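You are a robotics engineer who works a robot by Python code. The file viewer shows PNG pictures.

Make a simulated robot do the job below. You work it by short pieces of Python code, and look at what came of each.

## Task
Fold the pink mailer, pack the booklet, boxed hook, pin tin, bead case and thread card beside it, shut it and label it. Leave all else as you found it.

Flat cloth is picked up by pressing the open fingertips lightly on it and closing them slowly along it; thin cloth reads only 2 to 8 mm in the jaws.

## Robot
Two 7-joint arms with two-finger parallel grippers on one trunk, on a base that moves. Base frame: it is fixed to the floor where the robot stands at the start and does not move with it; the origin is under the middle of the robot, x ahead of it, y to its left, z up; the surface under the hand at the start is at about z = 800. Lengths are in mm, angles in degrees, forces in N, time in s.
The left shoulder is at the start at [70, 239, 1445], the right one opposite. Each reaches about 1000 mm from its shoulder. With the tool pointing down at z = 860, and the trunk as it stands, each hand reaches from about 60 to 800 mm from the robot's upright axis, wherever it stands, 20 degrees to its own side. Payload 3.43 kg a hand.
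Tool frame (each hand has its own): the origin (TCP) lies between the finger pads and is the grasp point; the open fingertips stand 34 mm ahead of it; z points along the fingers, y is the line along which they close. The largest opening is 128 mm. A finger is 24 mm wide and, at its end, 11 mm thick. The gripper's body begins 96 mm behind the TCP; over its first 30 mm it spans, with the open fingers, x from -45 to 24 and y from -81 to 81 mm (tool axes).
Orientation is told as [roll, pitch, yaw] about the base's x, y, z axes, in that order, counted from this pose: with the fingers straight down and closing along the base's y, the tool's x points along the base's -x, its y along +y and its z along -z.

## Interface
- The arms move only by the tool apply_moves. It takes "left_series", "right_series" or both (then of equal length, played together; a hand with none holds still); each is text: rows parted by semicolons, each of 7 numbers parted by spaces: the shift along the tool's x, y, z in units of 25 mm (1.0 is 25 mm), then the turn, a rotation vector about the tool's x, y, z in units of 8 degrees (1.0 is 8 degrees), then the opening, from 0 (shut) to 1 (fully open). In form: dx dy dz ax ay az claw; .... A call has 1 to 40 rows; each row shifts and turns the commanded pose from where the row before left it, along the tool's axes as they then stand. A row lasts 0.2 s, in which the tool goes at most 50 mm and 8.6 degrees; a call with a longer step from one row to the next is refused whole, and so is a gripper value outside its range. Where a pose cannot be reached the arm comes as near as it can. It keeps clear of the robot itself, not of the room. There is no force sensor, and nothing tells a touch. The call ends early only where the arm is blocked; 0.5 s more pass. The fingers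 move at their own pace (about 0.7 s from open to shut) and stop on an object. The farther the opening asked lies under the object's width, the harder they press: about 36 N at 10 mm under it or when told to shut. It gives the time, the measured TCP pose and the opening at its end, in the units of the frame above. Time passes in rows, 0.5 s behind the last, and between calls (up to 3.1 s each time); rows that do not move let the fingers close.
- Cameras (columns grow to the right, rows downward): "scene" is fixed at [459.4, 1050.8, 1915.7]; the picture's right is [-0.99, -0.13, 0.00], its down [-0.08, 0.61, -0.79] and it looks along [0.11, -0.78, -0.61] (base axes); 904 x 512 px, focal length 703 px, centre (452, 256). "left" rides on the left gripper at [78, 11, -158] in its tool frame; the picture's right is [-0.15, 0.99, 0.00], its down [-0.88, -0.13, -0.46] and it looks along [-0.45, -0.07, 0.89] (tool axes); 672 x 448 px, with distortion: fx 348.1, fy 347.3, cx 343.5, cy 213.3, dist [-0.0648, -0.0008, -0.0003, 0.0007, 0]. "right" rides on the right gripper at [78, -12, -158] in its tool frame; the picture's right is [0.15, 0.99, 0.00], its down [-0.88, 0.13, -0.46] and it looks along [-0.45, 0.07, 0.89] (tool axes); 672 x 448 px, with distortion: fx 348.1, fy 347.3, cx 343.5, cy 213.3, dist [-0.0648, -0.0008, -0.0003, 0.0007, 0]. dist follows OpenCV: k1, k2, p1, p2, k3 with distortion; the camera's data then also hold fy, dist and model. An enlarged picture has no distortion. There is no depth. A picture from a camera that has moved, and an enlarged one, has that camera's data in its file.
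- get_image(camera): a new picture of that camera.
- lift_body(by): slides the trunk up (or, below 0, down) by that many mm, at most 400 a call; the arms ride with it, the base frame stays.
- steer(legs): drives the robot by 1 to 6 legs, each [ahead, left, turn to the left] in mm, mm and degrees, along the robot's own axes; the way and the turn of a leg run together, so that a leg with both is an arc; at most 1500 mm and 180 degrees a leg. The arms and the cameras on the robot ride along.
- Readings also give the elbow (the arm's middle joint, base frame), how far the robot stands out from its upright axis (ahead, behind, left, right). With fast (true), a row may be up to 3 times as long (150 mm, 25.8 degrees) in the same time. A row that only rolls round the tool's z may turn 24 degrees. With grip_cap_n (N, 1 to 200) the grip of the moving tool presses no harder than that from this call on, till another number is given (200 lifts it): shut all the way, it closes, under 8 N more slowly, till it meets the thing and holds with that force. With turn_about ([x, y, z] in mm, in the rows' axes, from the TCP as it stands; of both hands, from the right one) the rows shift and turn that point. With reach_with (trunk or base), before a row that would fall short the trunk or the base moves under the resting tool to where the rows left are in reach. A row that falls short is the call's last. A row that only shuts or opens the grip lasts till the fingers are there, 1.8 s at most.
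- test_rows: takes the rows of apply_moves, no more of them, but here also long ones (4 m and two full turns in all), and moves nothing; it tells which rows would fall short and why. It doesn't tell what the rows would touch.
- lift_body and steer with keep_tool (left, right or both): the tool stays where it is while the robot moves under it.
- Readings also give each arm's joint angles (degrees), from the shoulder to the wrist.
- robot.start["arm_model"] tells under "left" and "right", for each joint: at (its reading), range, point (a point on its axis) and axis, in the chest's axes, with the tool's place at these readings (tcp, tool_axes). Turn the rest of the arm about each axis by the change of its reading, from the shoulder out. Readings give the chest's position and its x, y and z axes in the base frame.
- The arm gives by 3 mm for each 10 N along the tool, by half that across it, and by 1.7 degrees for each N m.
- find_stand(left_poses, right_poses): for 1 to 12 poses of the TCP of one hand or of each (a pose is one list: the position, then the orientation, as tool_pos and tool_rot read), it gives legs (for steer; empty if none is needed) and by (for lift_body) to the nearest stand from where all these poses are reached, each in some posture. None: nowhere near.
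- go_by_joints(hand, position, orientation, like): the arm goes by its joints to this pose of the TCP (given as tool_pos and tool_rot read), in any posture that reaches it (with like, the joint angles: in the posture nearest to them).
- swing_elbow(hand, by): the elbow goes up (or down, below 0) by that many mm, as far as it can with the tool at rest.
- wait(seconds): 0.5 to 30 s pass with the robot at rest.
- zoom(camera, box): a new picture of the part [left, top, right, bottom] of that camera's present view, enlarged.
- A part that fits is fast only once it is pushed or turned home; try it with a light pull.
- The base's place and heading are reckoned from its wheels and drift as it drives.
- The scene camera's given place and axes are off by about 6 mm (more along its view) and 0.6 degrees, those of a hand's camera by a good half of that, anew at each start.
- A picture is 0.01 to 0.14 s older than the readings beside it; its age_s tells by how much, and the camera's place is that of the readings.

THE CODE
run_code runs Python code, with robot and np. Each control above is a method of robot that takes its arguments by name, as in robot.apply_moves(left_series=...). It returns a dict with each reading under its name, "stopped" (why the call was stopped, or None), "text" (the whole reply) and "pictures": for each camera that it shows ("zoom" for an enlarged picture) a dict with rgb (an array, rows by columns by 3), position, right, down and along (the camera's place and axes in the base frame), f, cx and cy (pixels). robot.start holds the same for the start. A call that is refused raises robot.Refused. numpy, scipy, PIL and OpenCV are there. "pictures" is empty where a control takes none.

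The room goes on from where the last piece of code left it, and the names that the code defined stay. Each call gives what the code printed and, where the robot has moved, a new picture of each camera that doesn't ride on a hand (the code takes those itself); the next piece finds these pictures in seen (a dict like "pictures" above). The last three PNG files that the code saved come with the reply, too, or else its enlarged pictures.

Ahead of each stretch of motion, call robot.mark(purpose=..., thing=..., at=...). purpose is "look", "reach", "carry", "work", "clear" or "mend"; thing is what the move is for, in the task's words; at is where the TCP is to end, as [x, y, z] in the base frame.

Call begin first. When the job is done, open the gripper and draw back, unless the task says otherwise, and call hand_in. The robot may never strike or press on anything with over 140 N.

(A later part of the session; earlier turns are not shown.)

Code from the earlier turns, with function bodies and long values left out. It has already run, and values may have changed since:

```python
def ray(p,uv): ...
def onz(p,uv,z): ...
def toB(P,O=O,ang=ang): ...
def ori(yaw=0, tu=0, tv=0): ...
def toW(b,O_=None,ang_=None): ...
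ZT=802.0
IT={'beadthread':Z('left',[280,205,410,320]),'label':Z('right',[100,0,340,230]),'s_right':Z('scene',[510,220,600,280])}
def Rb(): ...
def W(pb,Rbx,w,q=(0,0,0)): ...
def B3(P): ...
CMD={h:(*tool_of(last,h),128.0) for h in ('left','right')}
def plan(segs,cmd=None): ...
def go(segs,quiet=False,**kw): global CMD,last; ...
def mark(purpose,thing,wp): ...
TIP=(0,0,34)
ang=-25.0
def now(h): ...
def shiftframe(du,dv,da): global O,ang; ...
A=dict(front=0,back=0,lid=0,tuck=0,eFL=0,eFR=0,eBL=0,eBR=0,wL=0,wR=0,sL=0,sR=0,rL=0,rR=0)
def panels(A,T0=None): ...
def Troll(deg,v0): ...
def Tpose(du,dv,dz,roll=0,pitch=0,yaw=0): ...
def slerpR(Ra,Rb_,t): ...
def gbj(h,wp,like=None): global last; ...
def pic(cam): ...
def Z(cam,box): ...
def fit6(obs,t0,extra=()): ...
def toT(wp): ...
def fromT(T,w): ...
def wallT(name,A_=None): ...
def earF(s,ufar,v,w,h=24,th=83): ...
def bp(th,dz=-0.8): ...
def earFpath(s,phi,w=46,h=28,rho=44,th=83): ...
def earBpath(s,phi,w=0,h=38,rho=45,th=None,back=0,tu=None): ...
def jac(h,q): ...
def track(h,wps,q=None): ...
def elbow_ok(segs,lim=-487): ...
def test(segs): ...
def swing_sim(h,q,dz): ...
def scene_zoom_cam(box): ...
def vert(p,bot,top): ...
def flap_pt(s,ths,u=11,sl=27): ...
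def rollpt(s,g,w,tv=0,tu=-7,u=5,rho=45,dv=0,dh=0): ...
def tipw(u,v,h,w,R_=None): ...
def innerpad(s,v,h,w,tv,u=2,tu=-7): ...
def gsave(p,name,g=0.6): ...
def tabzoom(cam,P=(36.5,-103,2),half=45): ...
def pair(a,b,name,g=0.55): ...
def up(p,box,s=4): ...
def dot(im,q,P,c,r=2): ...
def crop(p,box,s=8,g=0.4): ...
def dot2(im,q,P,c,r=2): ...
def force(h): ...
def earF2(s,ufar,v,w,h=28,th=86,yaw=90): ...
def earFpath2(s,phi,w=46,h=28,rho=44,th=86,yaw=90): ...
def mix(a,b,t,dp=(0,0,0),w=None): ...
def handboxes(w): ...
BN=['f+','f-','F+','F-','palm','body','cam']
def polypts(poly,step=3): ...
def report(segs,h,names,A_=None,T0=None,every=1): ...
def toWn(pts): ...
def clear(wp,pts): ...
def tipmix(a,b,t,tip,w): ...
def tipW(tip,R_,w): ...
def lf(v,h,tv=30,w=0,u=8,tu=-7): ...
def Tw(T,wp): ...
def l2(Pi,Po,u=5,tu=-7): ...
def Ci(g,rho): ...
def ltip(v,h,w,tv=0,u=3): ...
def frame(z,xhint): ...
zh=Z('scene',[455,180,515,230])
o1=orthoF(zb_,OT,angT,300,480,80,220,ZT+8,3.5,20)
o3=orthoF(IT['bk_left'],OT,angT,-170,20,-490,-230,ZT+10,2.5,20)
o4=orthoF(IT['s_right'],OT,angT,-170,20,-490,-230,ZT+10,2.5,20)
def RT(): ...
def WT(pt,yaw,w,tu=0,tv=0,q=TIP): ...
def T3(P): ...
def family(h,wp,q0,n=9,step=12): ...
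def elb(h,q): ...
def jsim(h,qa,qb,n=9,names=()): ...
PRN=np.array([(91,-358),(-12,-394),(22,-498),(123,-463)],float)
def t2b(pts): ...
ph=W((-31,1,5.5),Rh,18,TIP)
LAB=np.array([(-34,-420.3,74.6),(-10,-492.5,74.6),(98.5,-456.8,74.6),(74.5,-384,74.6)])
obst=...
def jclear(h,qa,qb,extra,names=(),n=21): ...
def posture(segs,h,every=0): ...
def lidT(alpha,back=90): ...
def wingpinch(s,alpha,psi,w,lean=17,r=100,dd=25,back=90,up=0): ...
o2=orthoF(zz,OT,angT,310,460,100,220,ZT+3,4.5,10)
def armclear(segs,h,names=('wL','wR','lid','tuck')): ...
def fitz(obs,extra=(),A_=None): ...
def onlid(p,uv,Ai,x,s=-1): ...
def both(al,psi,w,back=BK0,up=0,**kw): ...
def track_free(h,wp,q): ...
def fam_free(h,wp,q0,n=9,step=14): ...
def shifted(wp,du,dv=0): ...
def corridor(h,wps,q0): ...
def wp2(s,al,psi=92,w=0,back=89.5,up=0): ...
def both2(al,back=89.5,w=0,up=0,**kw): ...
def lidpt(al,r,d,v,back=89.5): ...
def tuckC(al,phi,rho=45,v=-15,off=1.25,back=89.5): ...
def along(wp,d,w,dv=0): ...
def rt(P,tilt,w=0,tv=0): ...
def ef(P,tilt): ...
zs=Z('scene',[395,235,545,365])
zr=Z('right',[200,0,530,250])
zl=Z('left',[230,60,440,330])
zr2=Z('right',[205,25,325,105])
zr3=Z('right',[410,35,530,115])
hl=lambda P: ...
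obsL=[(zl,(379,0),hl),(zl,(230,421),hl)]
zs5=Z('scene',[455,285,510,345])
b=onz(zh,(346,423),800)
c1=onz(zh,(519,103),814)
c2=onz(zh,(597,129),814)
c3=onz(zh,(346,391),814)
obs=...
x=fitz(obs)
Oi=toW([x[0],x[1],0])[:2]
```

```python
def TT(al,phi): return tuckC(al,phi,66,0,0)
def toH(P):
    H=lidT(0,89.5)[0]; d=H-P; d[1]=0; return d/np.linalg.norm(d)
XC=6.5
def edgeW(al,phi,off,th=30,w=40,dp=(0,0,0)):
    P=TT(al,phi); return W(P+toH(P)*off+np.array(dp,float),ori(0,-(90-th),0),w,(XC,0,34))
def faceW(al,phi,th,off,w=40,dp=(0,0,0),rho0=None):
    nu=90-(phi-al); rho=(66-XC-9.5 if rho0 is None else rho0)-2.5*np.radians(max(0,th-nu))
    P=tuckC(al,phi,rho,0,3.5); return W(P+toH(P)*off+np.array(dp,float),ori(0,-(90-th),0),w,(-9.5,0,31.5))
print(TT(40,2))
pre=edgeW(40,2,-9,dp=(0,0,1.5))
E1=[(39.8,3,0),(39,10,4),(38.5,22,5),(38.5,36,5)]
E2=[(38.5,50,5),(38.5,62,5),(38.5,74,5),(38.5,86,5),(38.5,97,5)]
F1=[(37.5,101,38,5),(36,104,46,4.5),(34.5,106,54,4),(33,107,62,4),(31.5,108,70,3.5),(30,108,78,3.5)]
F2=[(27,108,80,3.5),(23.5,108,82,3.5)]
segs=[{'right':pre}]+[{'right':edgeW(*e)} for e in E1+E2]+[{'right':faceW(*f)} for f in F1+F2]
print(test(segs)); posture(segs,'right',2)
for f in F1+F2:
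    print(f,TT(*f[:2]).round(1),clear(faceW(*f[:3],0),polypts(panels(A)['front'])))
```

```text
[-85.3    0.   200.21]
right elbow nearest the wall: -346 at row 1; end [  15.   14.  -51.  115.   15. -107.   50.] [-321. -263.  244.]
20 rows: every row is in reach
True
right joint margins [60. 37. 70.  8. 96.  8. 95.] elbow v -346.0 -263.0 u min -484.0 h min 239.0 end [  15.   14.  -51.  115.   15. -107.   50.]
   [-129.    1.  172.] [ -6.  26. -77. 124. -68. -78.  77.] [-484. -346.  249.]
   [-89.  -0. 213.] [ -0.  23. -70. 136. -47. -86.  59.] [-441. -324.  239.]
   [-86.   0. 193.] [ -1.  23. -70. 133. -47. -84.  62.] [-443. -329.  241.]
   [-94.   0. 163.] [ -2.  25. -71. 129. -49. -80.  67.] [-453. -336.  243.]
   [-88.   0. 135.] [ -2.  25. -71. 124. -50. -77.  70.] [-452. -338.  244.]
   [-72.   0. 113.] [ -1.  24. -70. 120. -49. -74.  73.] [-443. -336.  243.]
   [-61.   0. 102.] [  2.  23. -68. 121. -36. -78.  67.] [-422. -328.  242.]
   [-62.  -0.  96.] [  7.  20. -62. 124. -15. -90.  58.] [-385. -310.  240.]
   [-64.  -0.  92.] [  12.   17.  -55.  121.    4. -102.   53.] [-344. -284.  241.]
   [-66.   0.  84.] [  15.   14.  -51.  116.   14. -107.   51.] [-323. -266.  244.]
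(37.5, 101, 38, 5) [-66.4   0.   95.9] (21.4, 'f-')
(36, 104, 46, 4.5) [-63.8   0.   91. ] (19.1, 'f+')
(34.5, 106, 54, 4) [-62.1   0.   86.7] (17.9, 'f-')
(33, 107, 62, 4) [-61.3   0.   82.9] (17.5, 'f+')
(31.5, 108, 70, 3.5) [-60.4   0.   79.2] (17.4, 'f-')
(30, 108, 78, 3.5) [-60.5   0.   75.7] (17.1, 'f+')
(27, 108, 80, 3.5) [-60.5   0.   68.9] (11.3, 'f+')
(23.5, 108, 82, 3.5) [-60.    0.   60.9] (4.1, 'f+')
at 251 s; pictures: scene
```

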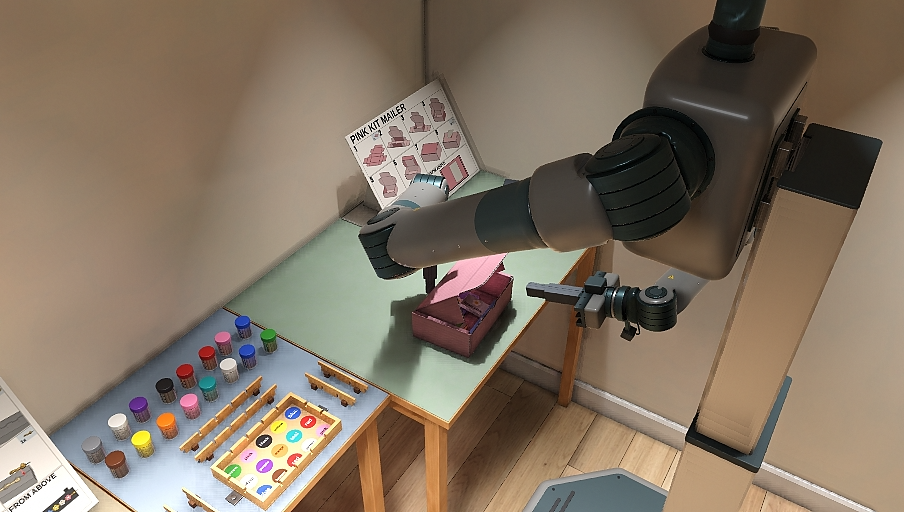

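```python
pre=edgeW(40,2,-8,dp=(0,1,2.5))
stop=(CMD['left'][0]+Rb()@np.array([-4,2,0.]),CMD['left'][1],0.0)
mark('reach','tuck flap of the pink mailer',pre)
go([{'right':pre,'left':stop,'v':25}])
zr=Z('right',[200,60,500,290]); gsave(zr,'a.png',0.7)
zs=Z('scene',[440,225,560,315]); gsave(zs,'b.png',0.8)
zl=Z('left',[230,60,440,330]); gsave(zl,'c.png',0.6)
```

```text
t 252.5 4 rows
left tcp [85.6 -2.1 77.3] err [0.2 1.9 1.3] rot err [ 0.1 -0.   0.1] w 0.1 /0 q [58, 7, -93, 72, 61, -75, 14] elb [-23. 299. 420.]
right tcp [-118.     0.3  227.9] err [-0.3 -0.7 -2.5] rot err [ 0.1 -0.1 -0.3] w 40.5 /40 q [0, 23, -71, 136, -47, -86, 60] elb [-438. -298.  239.]
at 252 s; pictures: scene, a.png, b.png, c.png
```

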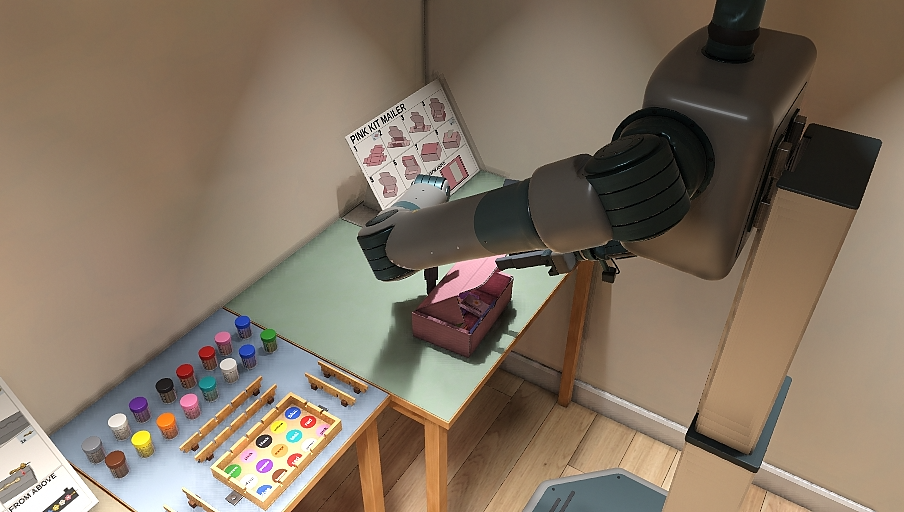

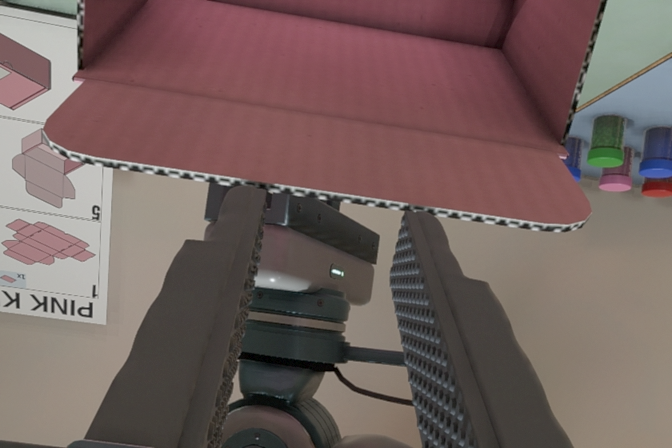

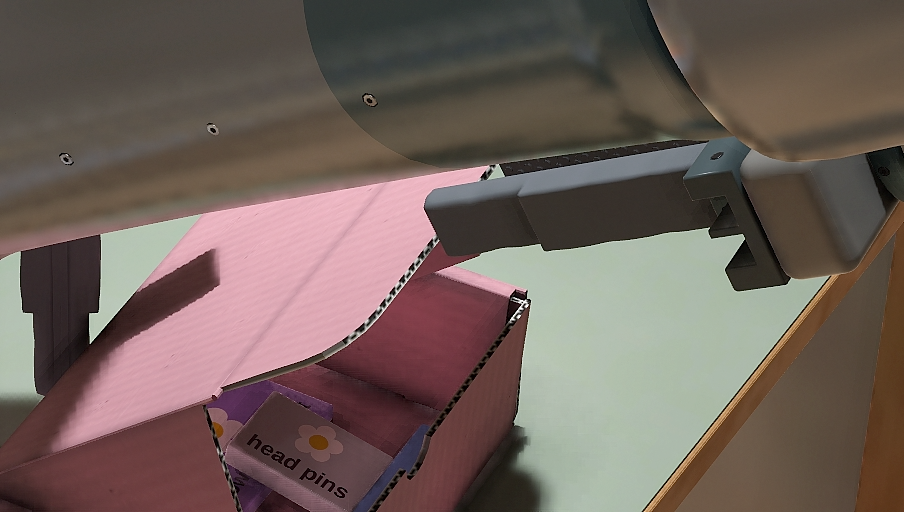

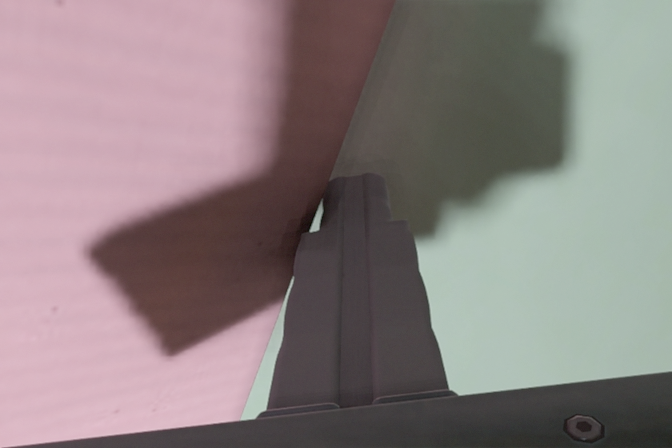

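```python
zq=Z('right',[275,130,415,220]); gsave(zq,'a.png',0.6)
obs=[(zr,(75,79),lambda P:P['lid'][1]),(zr,(567,156),lambda P:P['lid'][2]),(zr,(140,168),lambda P:P['tuck'][[3,4]]),(zr,(340,198),lambda P:P['tuck'][[3,4]]),(zr,(500,221),lambda P:P['tuck'][[3,4]]),
(zr,(260,8),lambda P:P['lid'][[0,3]]),(zr,(500,48),lambda P:P['lid'][[0,3]]),(zl,(396,0),hl),(zl,(243,419),hl)]
x=fitz(obs,('lid','tuck'))
p,Rm=now('right')
print('model edge in tool',Rm.T@(toW(TT(40,2))-p))
for uv in [(245,185),(423,212)]:
    o,d=ray(zr,uv); o=Rm.T@(o-p); d=Rm.T@d; print([ (o+d*(z-o[2])/d[2]).round(1) for z in (32,34)])
for uv in [(340,198)]:
    o,d=ray(zr,uv); o=Rm.T@(o-p); d=Rm.T@d; print([ (o+d*(z-o[2])/d[2]).round(1) for z in (34,38,42,46)])
```

```text
du,dv,da,dz [ 0.06 -0.71 -0.   -4.06] {'lid': 49.7, 'tuck': 2.1} res [-0.4  0.  -0.9  0.3 -0.3  0.9  0.  -0.1  0.1  0.3  0.3 -0.6 -0.3]
model edge in tool [ 8.59 -2.56 41.45]
[array([ 13.1, -27.3,  32. ]), array([ 12.4, -27.4,  34. ])]
[array([13. , 25.9, 32. ]), array([12.3, 26.3, 34. ])]
[array([12.8,  0.9, 34. ]), array([11.5,  1.2, 38. ]), array([10.2,  1.5, 42. ]), array([ 8.9,  1.9, 46. ])]
at 252 s; pictures: a.png
```

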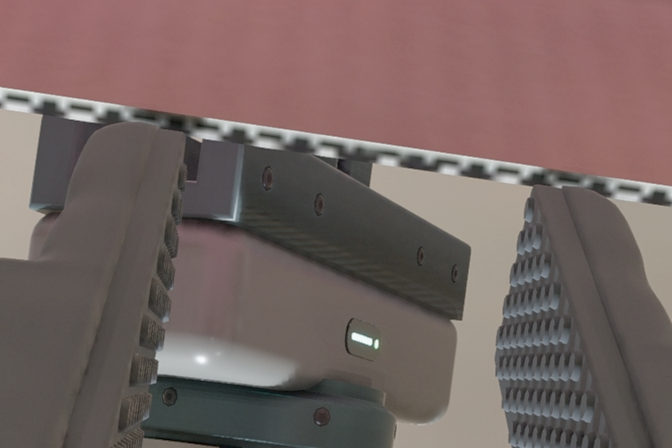

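```python
DP=(0,1,1.5)
segs=[{'right':edgeW(39.8,3,-1,dp=DP),'n':2},{'right':edgeW(39.6,5,3,dp=DP),'n':2},{'right':edgeW(39,12,5,dp=DP),'n':2},{'right':edgeW(38.5,24,5,dp=DP),'n':2},{'right':edgeW(38.5,40,5,dp=DP),'n':3}]
mark('work','tuck flap of the pink mailer',segs[-1]['right'])
go(segs); print(force('right'),force('left'))
zr=Z('right',[200,30,500,260]); gsave(zr,'a.png',0.7)
zs=Z('scene',[400,235,550,365]); gsave(zs,'b.png',0.8)
zq=Z('right',[275,130,415,220]); gsave(zq,'c.png',0.6)
```

```text
t 255.0 11 rows
left tcp [90.2 -2.6 77.5] err [4.8 1.3 1.5] rot err [-0.  -0.6  0.1] w 0.1 /0 q [58, 7, -93, 72, 61, -74, 14] elb [-25. 299. 423.]
right tcp [-129.5   -0.   177.1] err [-6.3 -1.   0. ] rot err [ 0.  -0.1 -0.4] w 40.5 /40 q [-2, 24, -72, 129, -50, -81, 67] elb [-453. -314.  243.]
[-21.   3.   6.] [28.  6.  7.]
at 255 s; pictures: scene, a.png, b.png, c.png
```

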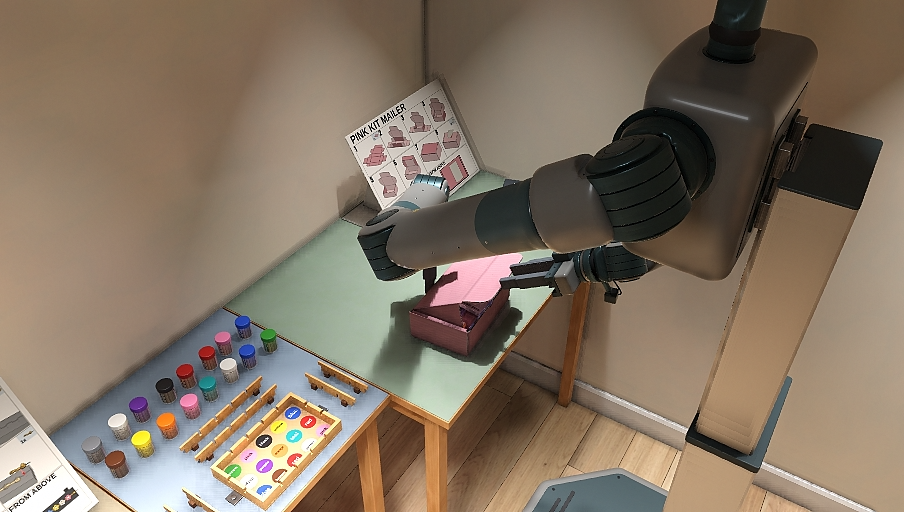

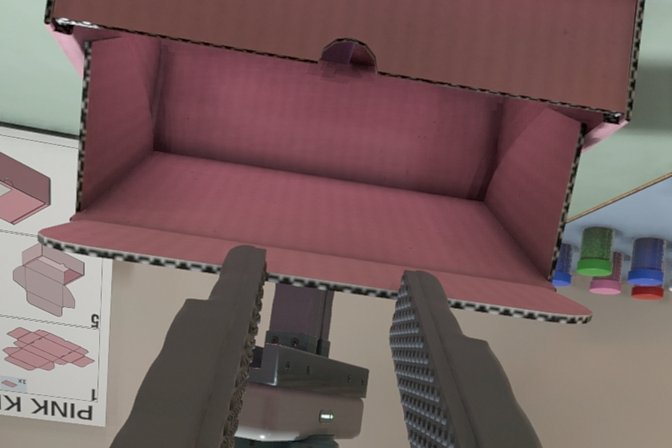

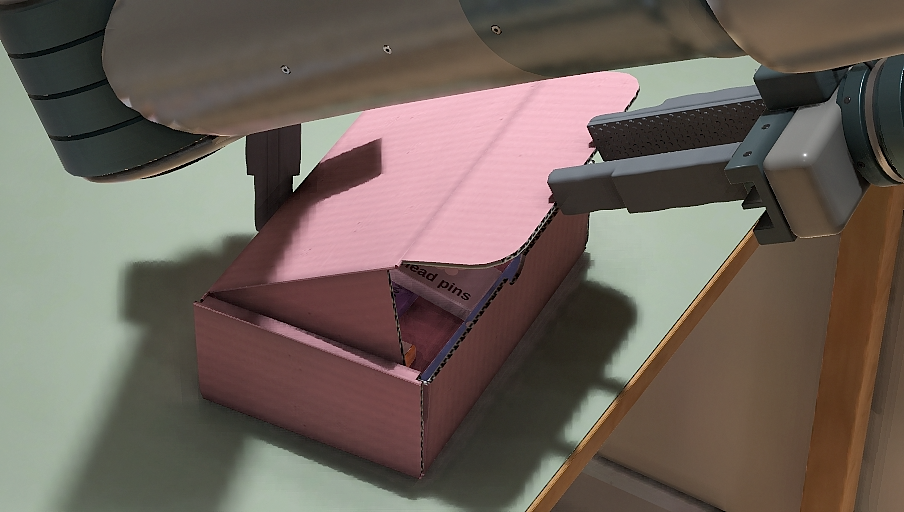

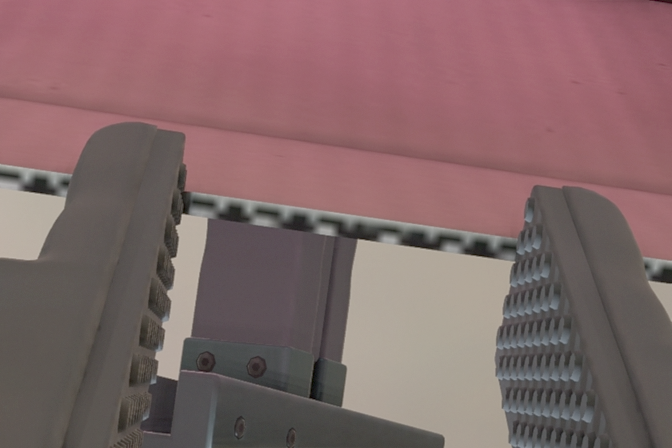

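```python
zl=Z('left',[230,60,440,330]); gsave(zl,'a.png',0.6)
obs=[(zr,(56,23),lambda P:P['front'][1]+[-1,0,0]),(zr,(625,115),lambda P:P['front'][6]+[-1,0,0]),(zr,(321,62),lambda P:P['front'][2]),(zr,(377,72),lambda P:P['front'][5]),
(zr,(70,220),lambda P:P['lid'][1]),(zr,(558,285),lambda P:P['lid'][2]),(zr,(140,256),lambda P:P['tuck'][[3,4]]),(zr,(340,286),lambda P:P['tuck'][[3,4]]),(zr,(500,311),lambda P:P['tuck'][[3,4]]),
(zr,(170,153),lambda P:P['lid'][[0,3]]),(zr,(480,199),lambda P:P['lid'][[0,3]])]
x=fitz(obs,('lid','tuck'))
x=fitz(obs,('lid','tuck','back'))
p,Rm=now('right')
o,d=ray(zr,(340,286)); o=Rm.T@(o-p); d=Rm.T@d; c=o+d*(34-o[2])/d[2]; print(c.round(1),B3(p+Rm@c).round(1))
```

```text
du,dv,da,dz [ 7.14 -0.04  0.87 -1.27] {'lid': 61.2, 'tuck': 9.6} res [-1.6 -2.   0.3  0.1 -2.6 -0.3 -0.3 -0.8  0.1  0.1 -1.3  0.9 -1.2 -0.9
 -1.7  0.1  1.   0.7  0.5  0.1 -0.5  3.2  4. ]
du,dv,da,dz [10.18 -0.01  0.84 -1.21] {'lid': 51.6, 'tuck': 11.2, 'back': 98.0} res [-1.2 -0.7 -0.8  0.6 -1.3  0.9  0.2  0.6  0.   0.6  0.1  1.1 -0.6 -0.9
  0.3 -0.4  1.4 -1.6  0.4  0.1 -0.5  0.3  1. ]
[ 3.8  2.5 34. ] [-101.4    3.9  159.3]
at 255 s; pictures: a.png
```

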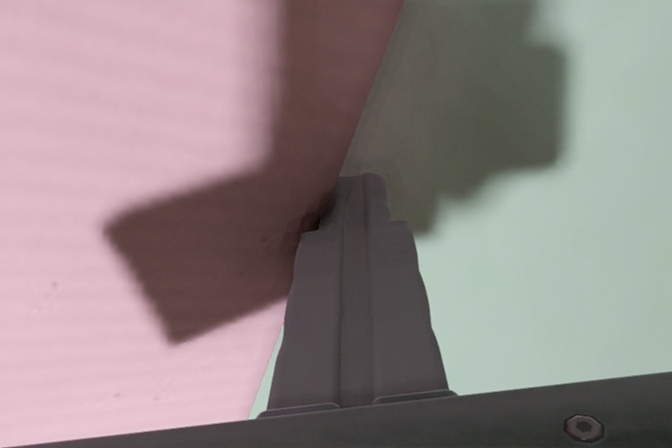

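```python
segs=[{'right':edgeW(39,44,10,dp=DP),'n':3},{'right':edgeW(38.5,56,10,dp=DP),'n':3},{'right':edgeW(38.5,68,10,dp=DP),'n':3}]
mark('work','tuck flap of the pink mailer',segs[-1]['right'])
go(segs); print(force('right'),force('left'))
zr=Z('right',[200,30,500,260]); gsave(zr,'a.png',0.7)
zs=Z('scene',[400,235,550,365]); gsave(zs,'b.png',0.8)
zl=Z('left',[230,60,440,330]); gsave(zl,'c.png',0.6)
```

```text
t 257.4 9 rows
left tcp [87.9 -2.1 77.3] err [2.4 1.8 1.3] rot err [ 0.2 -0.4  0.2] w 0.1 /0 q [58, 7, -93, 72, 61, -74, 14] elb [-25. 299. 423.]
right tcp [-110.4   -0.3  142.5] err [-0.8 -1.3 -3. ] rot err [ 0.1 -0.  -0.1] w 40.5 /40 q [-1, 24, -71, 123, -50, -76, 71] elb [-446. -311.  241.]
[-8. -2.  2.] [13.  9. -0.]
at 257 s; pictures: scene, a.png, b.png, c.png
```

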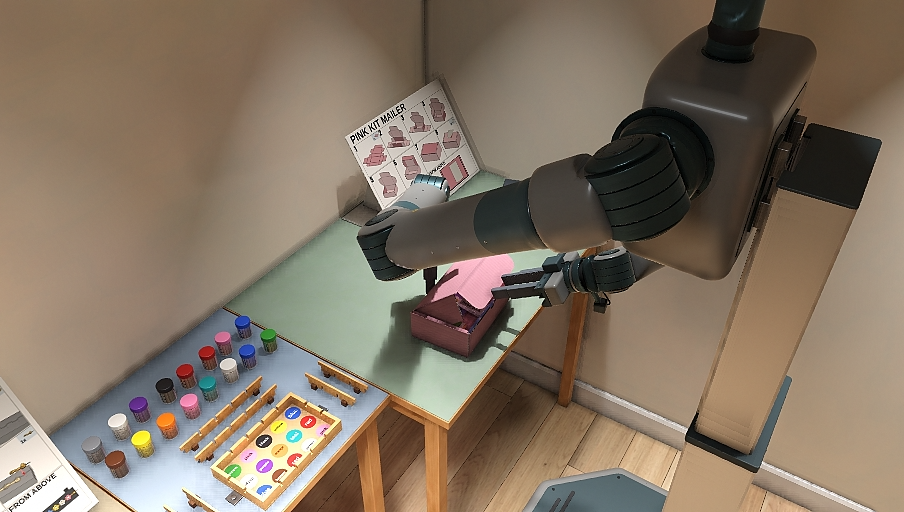

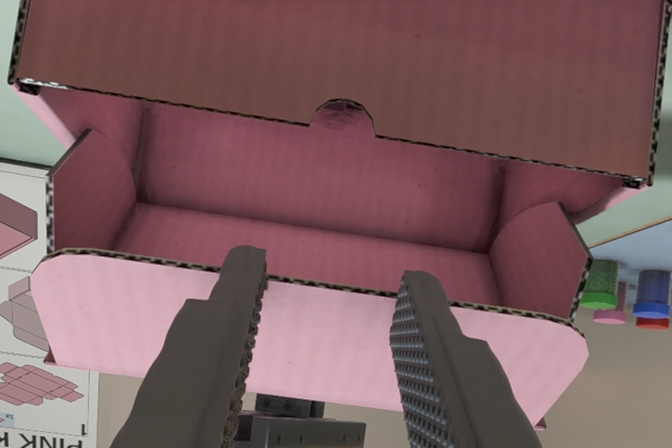

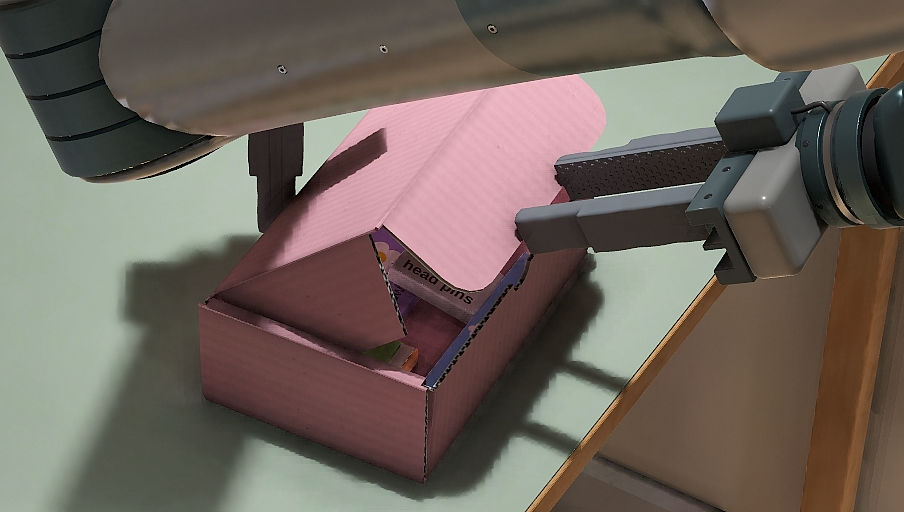

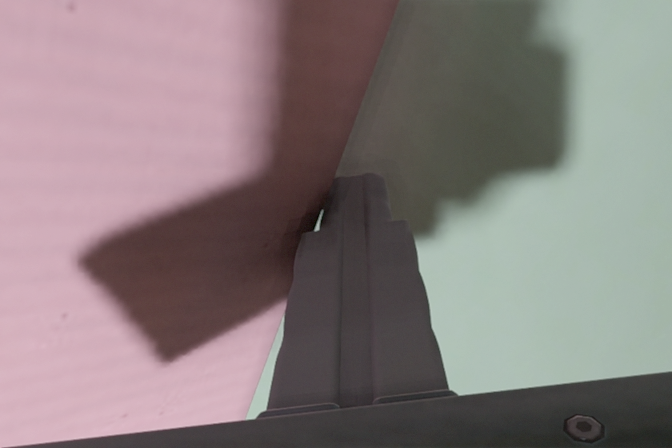

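```python
obs=[(zr,(20,81),lambda P:P['front'][1]+[-1,0,0]),(zr,(642,179),lambda P:P['front'][6]+[-1,0,0]),(zr,(309,124),lambda P:P['front'][2]),(zr,(374,135),lambda P:P['front'][5]),
(zr,(44,361),lambda P:P['lid'][1]),(zr,(546,427),lambda P:P['lid'][2]),(zr,(140,258),lambda P:P['tuck'][[3,4]]),(zr,(340,288),lambda P:P['tuck'][[3,4]]),(zr,(500,311),lambda P:P['tuck'][[3,4]]),
(zr,(150,203),lambda P:P['lid'][[0,3]]),(zr,(480,251),lambda P:P['lid'][[0,3]])]
x=fitz(obs,('lid','tuck'))
x=fitz(obs+[(zl,(399,0),hl),(zl,(246,419),hl)],('lid','tuck'))
x2=fitz(obs+[(zl,(399,0),hl),(zl,(246,419),hl)],('lid','tuck','back','front'))
p,Rm=now('right')
o,d=ray(zr,(340,288)); o=Rm.T@(o-p); d=Rm.T@d; c=o+d*(34-o[2])/d[2]; print(c.round(1),B3(p+Rm@c).round(1))
print(TT(180-89.5-x[4],x[5])+[x[0],0,x[3]])
```

```text
du,dv,da,dz [ 3.32 -1.64  0.28 -1.41] {'lid': 49.0, 'tuck': 72.6} res [-0.5 -1.   1.  -0.3 -0.9 -1.2 -0.3  0.2 -0.8  0.4 -0.3  1.1 -0.3 -0.3
 -1.2  0.  -0.3  1.2  0.3 -0.1 -0.2  1.1  1.6]
du,dv,da,dz [ 2.51 -1.74  0.17 -1.2 ] {'lid': 49.0, 'tuck': 72.5} res [-0.5 -1.2  1.3 -0.4 -0.9 -1.6 -0.3  0.1 -0.9  0.3 -0.4  1.  -0.2 -0.3
 -0.8  0.  -0.2  1.   0.3 -0.1 -0.2  1.1  1.7  0.3  0.4]
du,dv,da,dz [17.33 -1.59  0.2  -0.47] {'lid': 36.0, 'tuck': 73.0, 'back': 102.0, 'front': 79.1} res [-0.4 -0.5  0.1 -0.  -0.4 -0.3 -0.1  0.7 -0.9  0.6  0.2  1.2 -0.2 -0.3
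 -0.9  0.  -0.3  0.9  0.3 -0.1 -0.2  0.1  0.7 -0.6 -0.3]
[ 3.2  2.6 34. ] [-83.8   3.3 126.6]
[-85.09   0.   126.97]
at 257 s; pictures: none, as the robot has not moved
```

```python
shiftframe(2.5,-1.7,0.2); XC=3.8; DP=(0,2.5,1.8)
print(B3(CMD['right'][0]),B3(edgeW(41.5,72.5,2,dp=DP)[0]))
segs=[{'right':edgeW(40.3,85,2.5,dp=DP),'n':2},{'right':edgeW(39,97,2.5,dp=DP),'n':2}]
F1=[(37.8,101,38,3),(36.5,104,46,3.5),(35.2,106,54,3.5),(34,107,62,4),(33,107.5,70,4),(32,108,78,4)]
segs+=[{'right':faceW(*f,dp=DP),'n':2} for f in F1]
print(test(segs)); posture(segs,'right')
mark('work','tuck flap of the pink mailer',segs[-1]['right'])
go(segs); print(force('right'),force('left'))
zr=Z('right',[120,0,570,300]); gsave(zr,'a.png',0.7)
zs=Z('scene',[400,235,550,365]); gsave(zs,'b.png',0.8)
zl=Z('left',[230,60,440,330]); gsave(zl,'c.png',0.6)
```

```text
[-112.12    3.09  145.45] [-113.22    2.5   149.69]
right elbow nearest the wall: -337 at row 2; end [  15.   14.  -52.  118.   13. -107.   52.] [-319. -269.  244.]
16 rows: every row is in reach
True
right joint margins [ 66.  37.  76.  20. 116.   8.  98.] elbow v -337.0 -269.0 u min -442.0 h min 240.0 end [  15.   14.  -52.  118.   13. -107.   52.]
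t 261.1 16 rows
left tcp [85.8 -0.9 76.9] err [2.8 1.7 0.9] rot err [ 0.2 -0.1  0.1] w 0.1 /0 q [58, 7, -93, 73, 61, -75, 14] elb [-26. 301. 423.]
right tcp [-72.6   1.8 124.3] err [-0.9 -0.7 -2.4] rot err [-0.1 -0.1 -0.2] w 40.5 /40 q [15, 14, -53, 118, 12, -107, 52] elb [-316. -253.  243.]
[-4. -0. -3.] [ 9. -1.  6.]
at 261 s; pictures: scene, a.png, b.png, c.png
```

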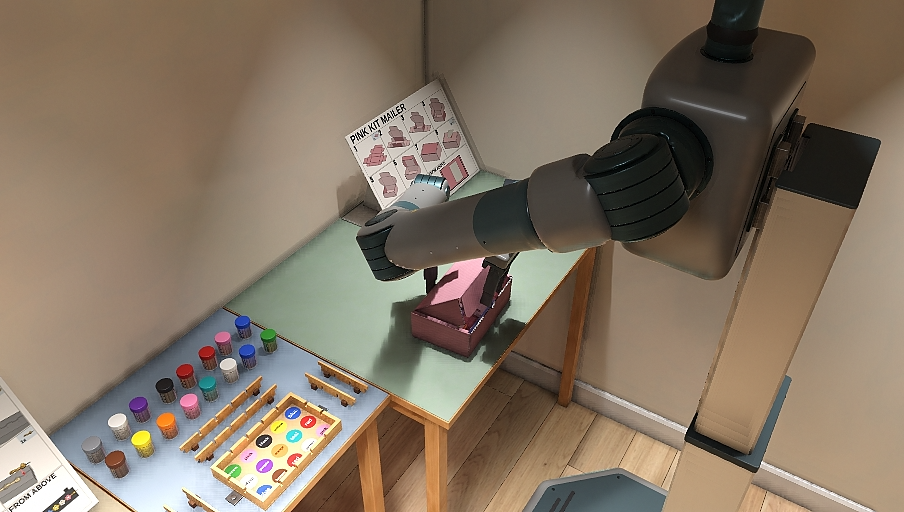

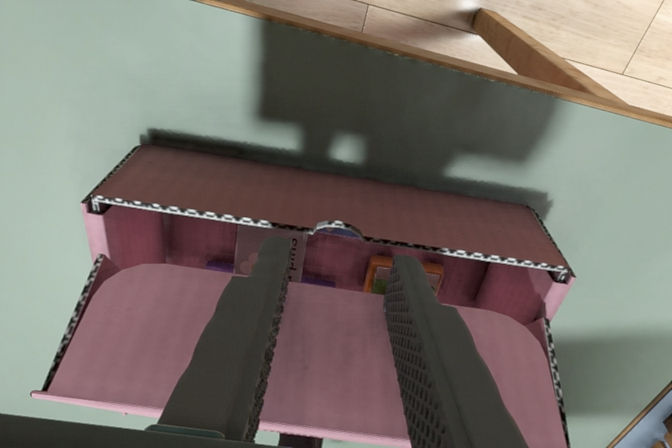

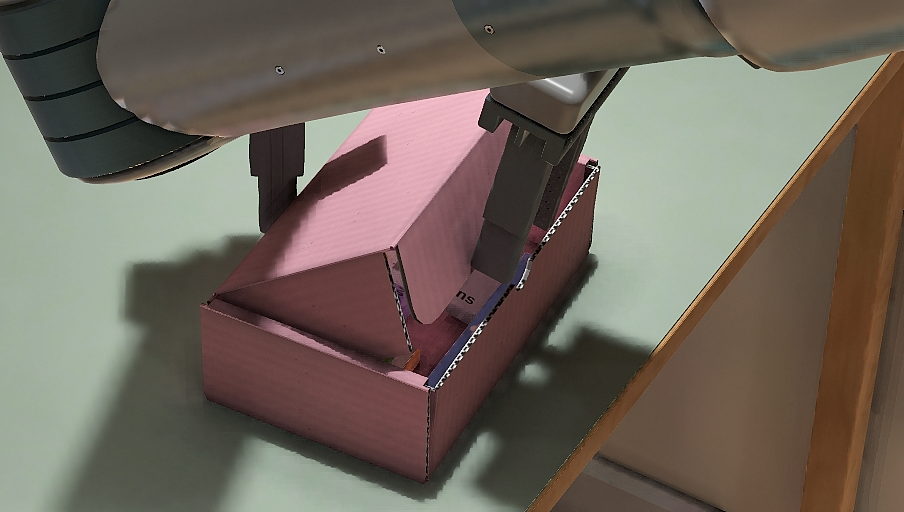

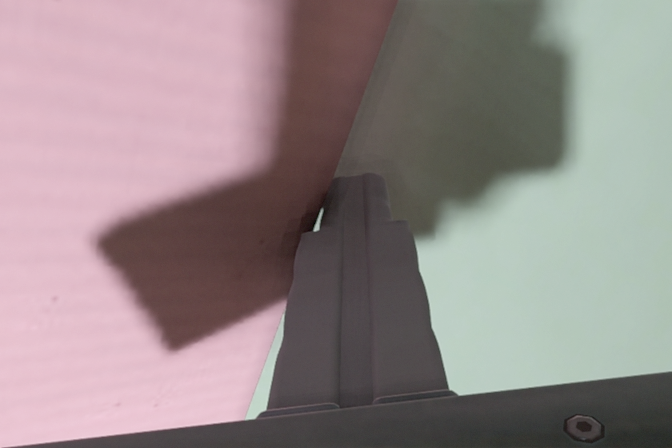

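```python
obs=[(zr,(91,197),lambda P:P['front'][1]),(zr,(572,272),lambda P:P['front'][6]),(zr,(310,232),lambda P:P['front'][2]),(zr,(365,239),lambda P:P['front'][5]),
(zr,(32,393),lambda P:P['lid'][1]),(zr,(180,265),lambda P:P['tuck'][[3,4]]),(zr,(340,288),lambda P:P['tuck'][[3,4]]),(zr,(480,309),lambda P:P['tuck'][[3,4]]),
(zr,(138,147),(-71,-109.5,0)),(zr,(530,206),(-71,109.5,0)),(zr,(97,255),lambda P:P['wR'][5]),(zr,(548,318),lambda P:P['wL'][5])]
A.update(lid=57,tuck=108)
x=fitz(obs+[(zl,(399,0),hl),(zl,(246,419),hl)],('lid','tuck','wL','wR'))
al=180-89.5-x[4]; print(al,TT(al,x[5])+[x[0],0,x[3]])
p,Rm=now('right'); print('finger upper edge',B3(p+Rm@[-9.5,0,31.5]).round(1),'lower',B3(p+Rm@[12,0,34]).round(1))
```

```text
du,dv,da,dz [ 0.03  0.19 -0.05  1.66] {'lid': 54.6, 'tuck': 111.2, 'wL': 87.0, 'wR': 86.6} res [ 1.7  1.  -0.1  0.5  0.3  0.5 -1.5  1.4 -1.1  1.9  0.7  1.1  0.5  0.8
 -0.5  0.2  0.1 -0.3 -1.8 -3.   1.  -1.  -1.6 -1.  -0.6 -1.   0.4 -0.1
 -0.6 -0.3  1.   1.2]
35.94714449453398 [-55.89   0.    89.87]
finger upper edge [-56.3   2.4  97.1] lower [-76.8   2.4  90.1]
at 261 s; pictures: none, as the robot has not moved
```

```python
def qW(u,h,th,w=40): return W((u+0.9,2.5,h+2.4),ori(0,-(90-th),0),w,(-9.5,0,31.5))
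segs=[{'right':qW(-57.5,86,80),'n':2},{'right':qW(-59,77.5,82),'n':2},{'right':qW(-65,75.3,82),'n':2},{'right':qW(-70,73.3,82),'n':2}]
print(test(segs)); posture(segs,'right')
mark('work','tuck flap of the pink mailer',segs[-1]['right'])
go(segs); print(force('right'),force('left'))
zr=Z('right',[120,30,570,330]); gsave(zr,'a.png',0.7)
zs=Z('scene',[430,255,530,345]); gsave(zs,'b.png',0.8)
zq=Z('right',[275,130,415,220]); gsave(zq,'c.png',0.6)
```

```text
right elbow nearest the wall: -269 at row 1; end [  14.   14.  -52.  115.   15. -107.   51.] [-324. -269.  243.]
8 rows: every row is in reach
True
right joint margins [ 80.  37.  95.  27. 148.   8. 120.] elbow v -269.0 -266.0 u min -324.0 h min 243.0 end [  14.   14.  -52.  115.   15. -107.   51.]
t 263.1 8 rows
left tcp [84.  -0.8 77.7] err [1.1 1.8 1.7] rot err [ 0.2 -0.1  0.1] w 0.1 /0 q [58, 7, -93, 73, 61, -75, 14] elb [-27. 305. 418.]
right tcp [-81.5   1.8 104.7] err [ 1.3 -0.7 -0.9] rot err [-0.3 -0.2  0.3] w 40.5 /40 q [14, 14, -52, 116, 14, -107, 51] elb [-320. -251.  243.]
[ 9. 10.  3.] [ 4. -2.  6.]
at 263 s; pictures: scene, a.png, b.png, c.png
```

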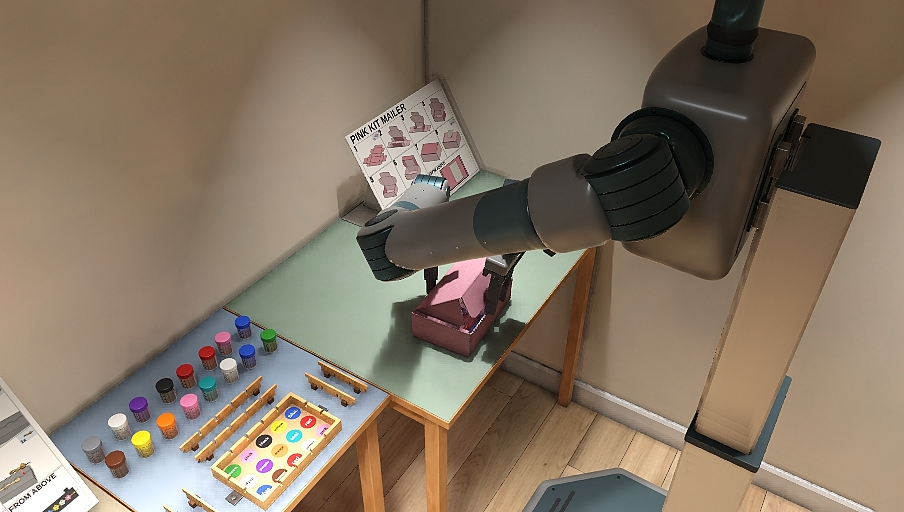

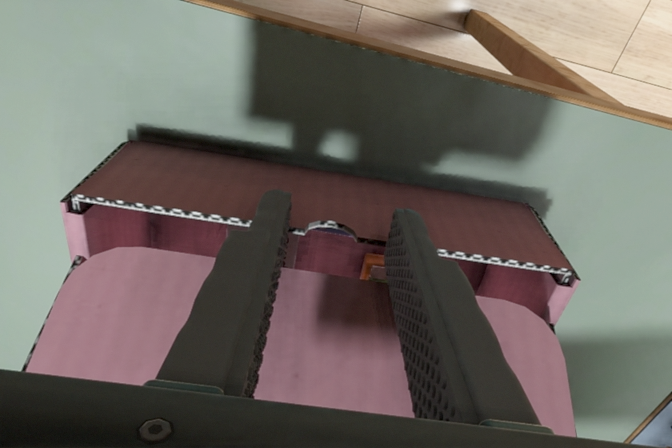

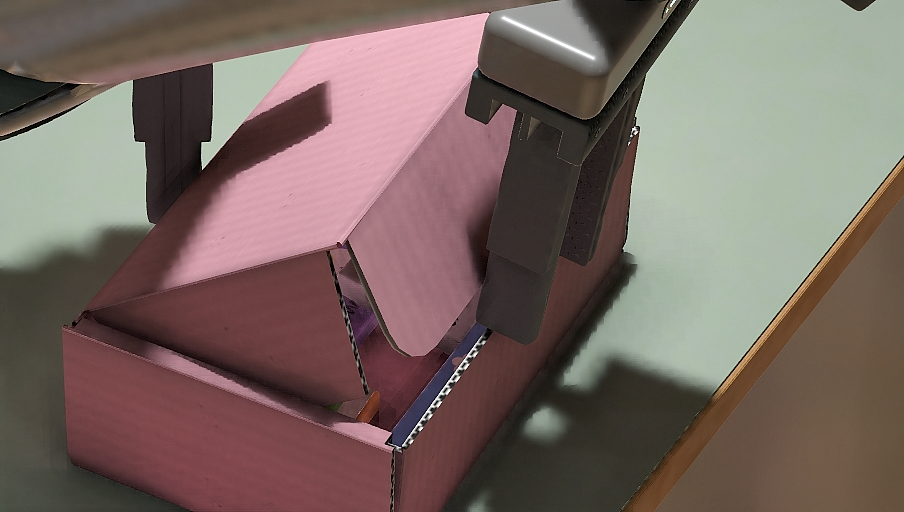

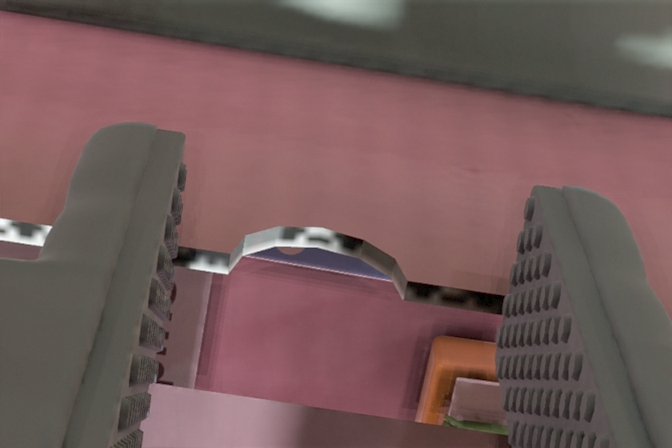

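```python
obs=[(zr,(71,198),lambda P:P['front'][1]),(zr,(574,272),lambda P:P['front'][6]),(zr,(304,232),lambda P:P['front'][2]),(zr,(357,239),lambda P:P['front'][5]),
(zr,(160,249),lambda P:P['tuck'][[3,4]]),(zr,(340,276),lambda P:P['tuck'][[3,4]]),(zr,(485,297),lambda P:P['tuck'][[3,4]]),
(zr,(127,141),(-71,-109.5,0)),(zr,(528,204),(-71,109.5,0)),(zr,(78,258),lambda P:P['wR'][5]),(zr,(552,324),lambda P:P['wL'][5])]
A.update(wL=87,wR=87)
x=fitz(obs,('lid','tuck'))
al=180-89.5-x[4]; print(al,TT(al,x[5])+[x[0],0,x[3]])
obs2=[(zs,(399,450),lambda P:P['front'][6]),(zs,(637,130),lambda P:P['front'][1]),(zs,(71,463),(71,109.5,0)),(zs,(63,327),(71,109.5,73.5)),(zs,(341,245),lambda P:P['lid'][2]),(zs,(368,397),lambda P:P['wL'][5]),(zs,(445,328),lambda P:P['tuck'][[3,4]]),(zs,(480,287),lambda P:P['tuck'][[3,4]]),(zs,(373,306),lambda P:P['tuck'][[6,7]])]
x2=fitz(obs2,('lid','tuck')); al2=180-89.5-x2[4]; print(al2,TT(al2,x2[5]))
p,Rm=now('right'); print('finger side',B3(p+Rm@[-12,0,31.5]).round(1),B3(p+Rm@[-12,0,15]).round(1),'end',B3(p+Rm@[-8,0,34]).round(1))
for n,b in zip(BN,handboxes(40)): print(n,b)
```

```text
du,dv,da,dz [ 0.89  1.    0.06 -1.09] {'lid': 53.3, 'tuck': 97.1} res [ 0.3  0.8 -0.4  0.7  0.8  0.9 -0.6  1.4 -0.6  1.4  1.   0.8  0.4 -0.1
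 -0.3 -1.4 -1.7  0.5 -0.7 -2.  -1.   0.1 -0.2  0.2 -0.   0.   0. ]
37.2232309627393 [-69.58   0.    96.27]
du,dv,da,dz [-0.38 -2.88 -0.54 -3.2 ] {'lid': 54.2, 'tuck': 101.6} res [ 0.7 -0.4  0.5  1.2 -0.2  0.2 -0.5 -0.4  0.3  0.1 -0.9  1.   0.1  1.
 -1.1 -1.4  0.6 -0.8 -0.7  0.5 -0.3]
36.31076678938416 [-66.28   0.    92.8 ]
finger side [-65.1   3.8  76.9] [-67.5   3.9  93.3] end [-68.7   3.8  73.9]
f+ ((-12, 12), (20.0, 31.0), (-9, 34))
f- ((-12, 12), (-31.0, -20.0), (-9, 34))
F+ ((-13, 13), (20.0, 37.0), (-96, -9))
F- ((-13, 13), (-37.0, -20.0), (-96, -9))
palm ((-45, 24), (-81, 81), (-126, -96))
body ((-45, 45), (-50, 50), (-240, -126))
cam ((24, 120), (-35, 35), (-200, -140))
at 263 s; pictures: none, as the robot has not moved
```

```python
def lidW(al,r,lean,gap=0,yaw=-60,v=0):
    d=1+12*abs(np.sin(np.radians(al-lean)))+gap
    return W(lidpt(al,r,-d,v)+np.array([-0.5,-1.5,-1.3-1.0]),ori(yaw,lean,0),0,TIP)
def boxpts(wp,n=5):
    p,Rm,w=wp; out=[]
    for b in handboxes(w):
        g=np.stack(np.meshgrid(*[np.linspace(lo,hi,n) for lo,hi in b]),-1).reshape(-1,3); out.append(p+g@Rm.T)
    return np.array([B3(q) for q in np.vstack(out)])
pin=(CMD['right'][0]+np.array([0,0,-1.5]),CMD['right'][1],40.)
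segs=[{'right':pin},{'left':W((90,0,80),ori(-60,5,0),0,TIP)},{'left':W((68,0,113),ori(-60,13,0),0,TIP)},{'left':W((36,0,132),ori(-60,21,0),0,TIP)},{'left':lidW(37,90,28,6)},{'left':lidW(33,90,28),'n':2},{'left':lidW(28,90,28),'n':2},{'left':lidW(23,90,28),'n':2}]
print(test(segs)); posture(segs,'left')
rp_=boxpts(pin,7); lp=polypts(panels(A)['lid'])
for t in plan(segs)[2]: print(B3(t['left'][0]+t['left'][1]@TIP).round(),clear(t['left'],rp_),clear(t['left'],lp))
```

```text
right elbow nearest the wall: -268 at row 2; end [  14.   14.  -52.  115.   15. -107.   51.] [-325. -268.  243.]
11 rows: every row is in reach
True
left joint margins [108.  29.  54.  67.  76.  23. 159.] elbow v 301.0 306.0 u min -80.0 h min 418.0 end [ 58.   6. -86.  69.  86. -90.   8.]
[83. -3. 42.] (48.4, 'cam') (-1.6, 'f-')
[90.  0. 80.] (72.2, 'palm') (9.9, 'f-')
[ 68.   0. 113.] (76.0, 'palm') (27.6, 'f-')
[ 36.   0. 132.] (68.0, 'palm') (28.5, 'f-')
[  3.  -1. 132.] (54.6, 'palm') (11.1, 'f-')
[ -1.  -1. 126.] (49.8, 'palm') (4.7, 'f-')
[ -5.  -1. 121.] (45.5, 'palm') (-1.8, 'f-')
[ -7.  -1. 117.] (43.2, 'palm') (-4.6, 'f+')
[ -9.  -1. 114.] (40.5, 'palm') (-5.3, 'f+')
[-11.  -1. 111.] (38.1, 'palm') (-5.4, 'f+')
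[-12.  -1. 108.] (36.0, 'palm') (-5.4, 'f+')
at 263 s; pictures: scene
```

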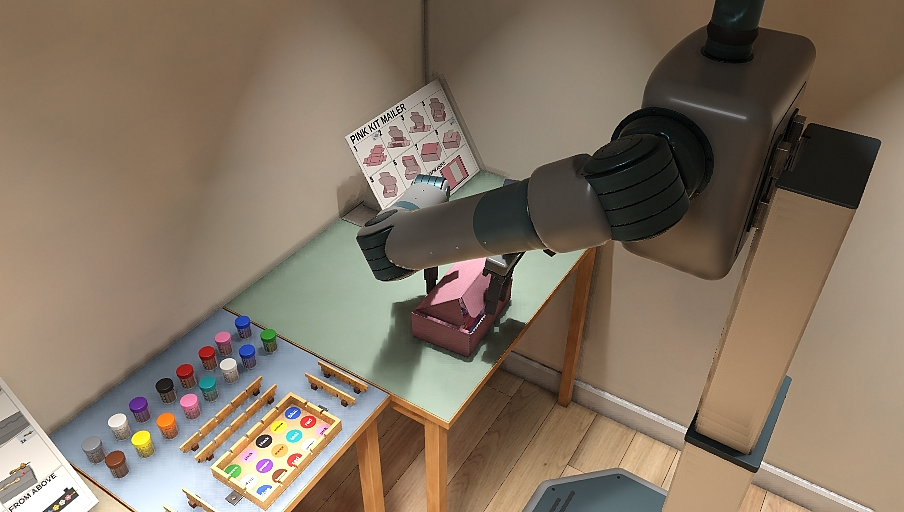

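```python
segs[0]['left']=(CMD['left'][0]+Rb()@np.array([4,0,4.]),CMD['left'][1],0.)
mark('work','lid of the pink mailer',segs[-1]['left'])
go(segs); print(force('right'),force('left'))
zr=Z('right',[120,30,570,330]); gsave(zr,'a.png',0.7)
zs=Z('scene',[400,245,540,365]); gsave(zs,'b.png',0.8)
```

```text
t 265.8 11 rows
left tcp [  6.   -1.9 138.1] err [ 2.5 -0.4  0.5] rot err [ 0.1  0.  -0.1] w 0.1 /0 q [59, 7, -86, 70, 87, -90, 8] elb [-24. 301. 424.]
right tcp [-82.8   1.8 104.2] err [ 0.1 -0.7  0.1] rot err [-0.2  0.1  0.2] w 40.5 /40 q [14, 14, -52, 115, 15, -107, 51] elb [-323. -250.  241.]
[ 3.  4. -2.] [ 5. -2.  4.]
at 266 s; pictures: scene, a.png, b.png
```

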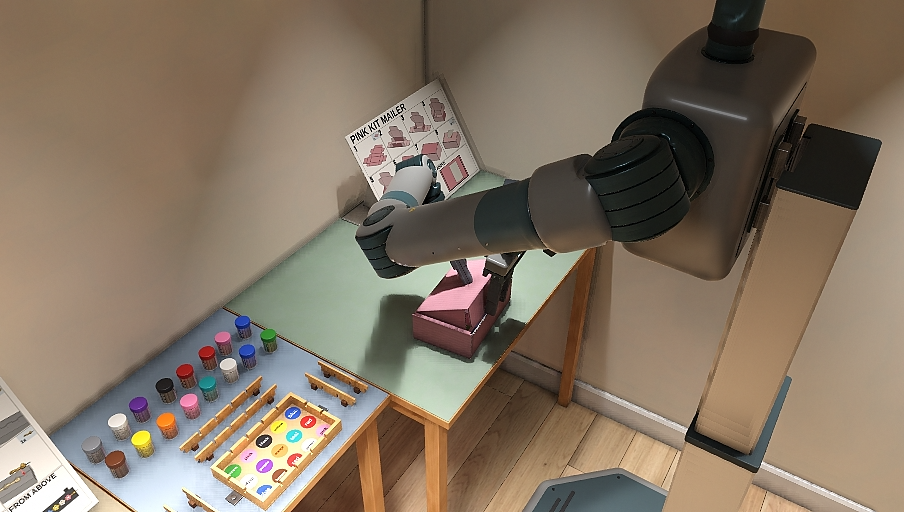

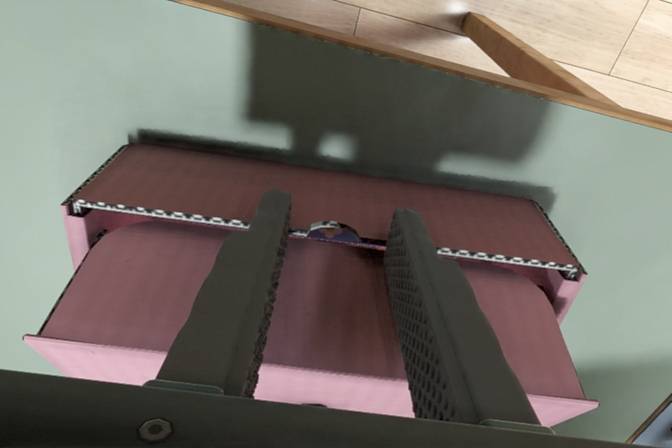

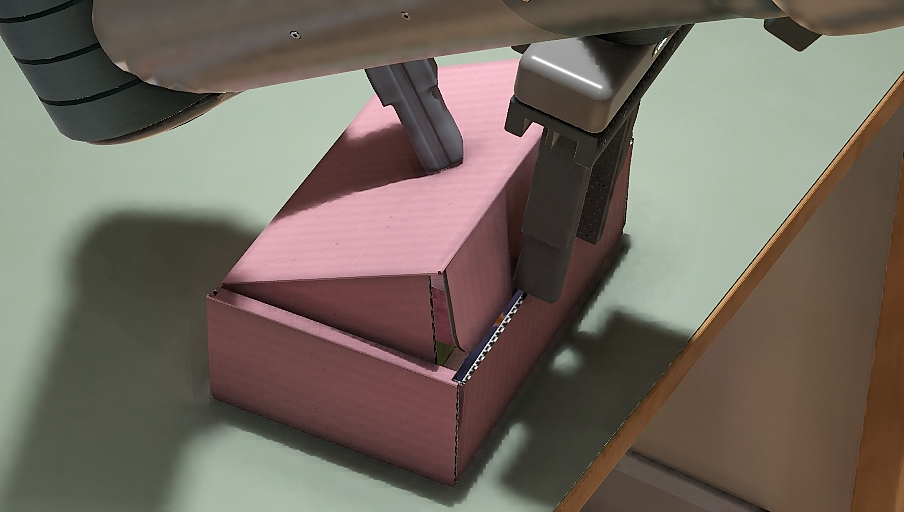

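```python
for k,n in (('lab1','a.png'),('lab2','b.png'),('lab3','c.png')): gsave(IT[k],n,0.7); print(k,T3(np.array(IT[k]['position'])).round())
print(LAB, PRN, list(obst.keys()))
```

```text
lab1 [-185. -335.  228.]
lab2 [ 179. -467.  284.]
lab3 [-120. -493.  233.]
[[ -34.  -420.3   74.6]
 [ -10.  -492.5   74.6]
 [  98.5 -456.8   74.6]
 [  74.5 -384.    74.6]] [[  91. -358.]
 [ -12. -394.]
 [  22. -498.]
 [ 123. -463.]] ['label', 'printer']
at 266 s; pictures: a.png, b.png, c.png
```

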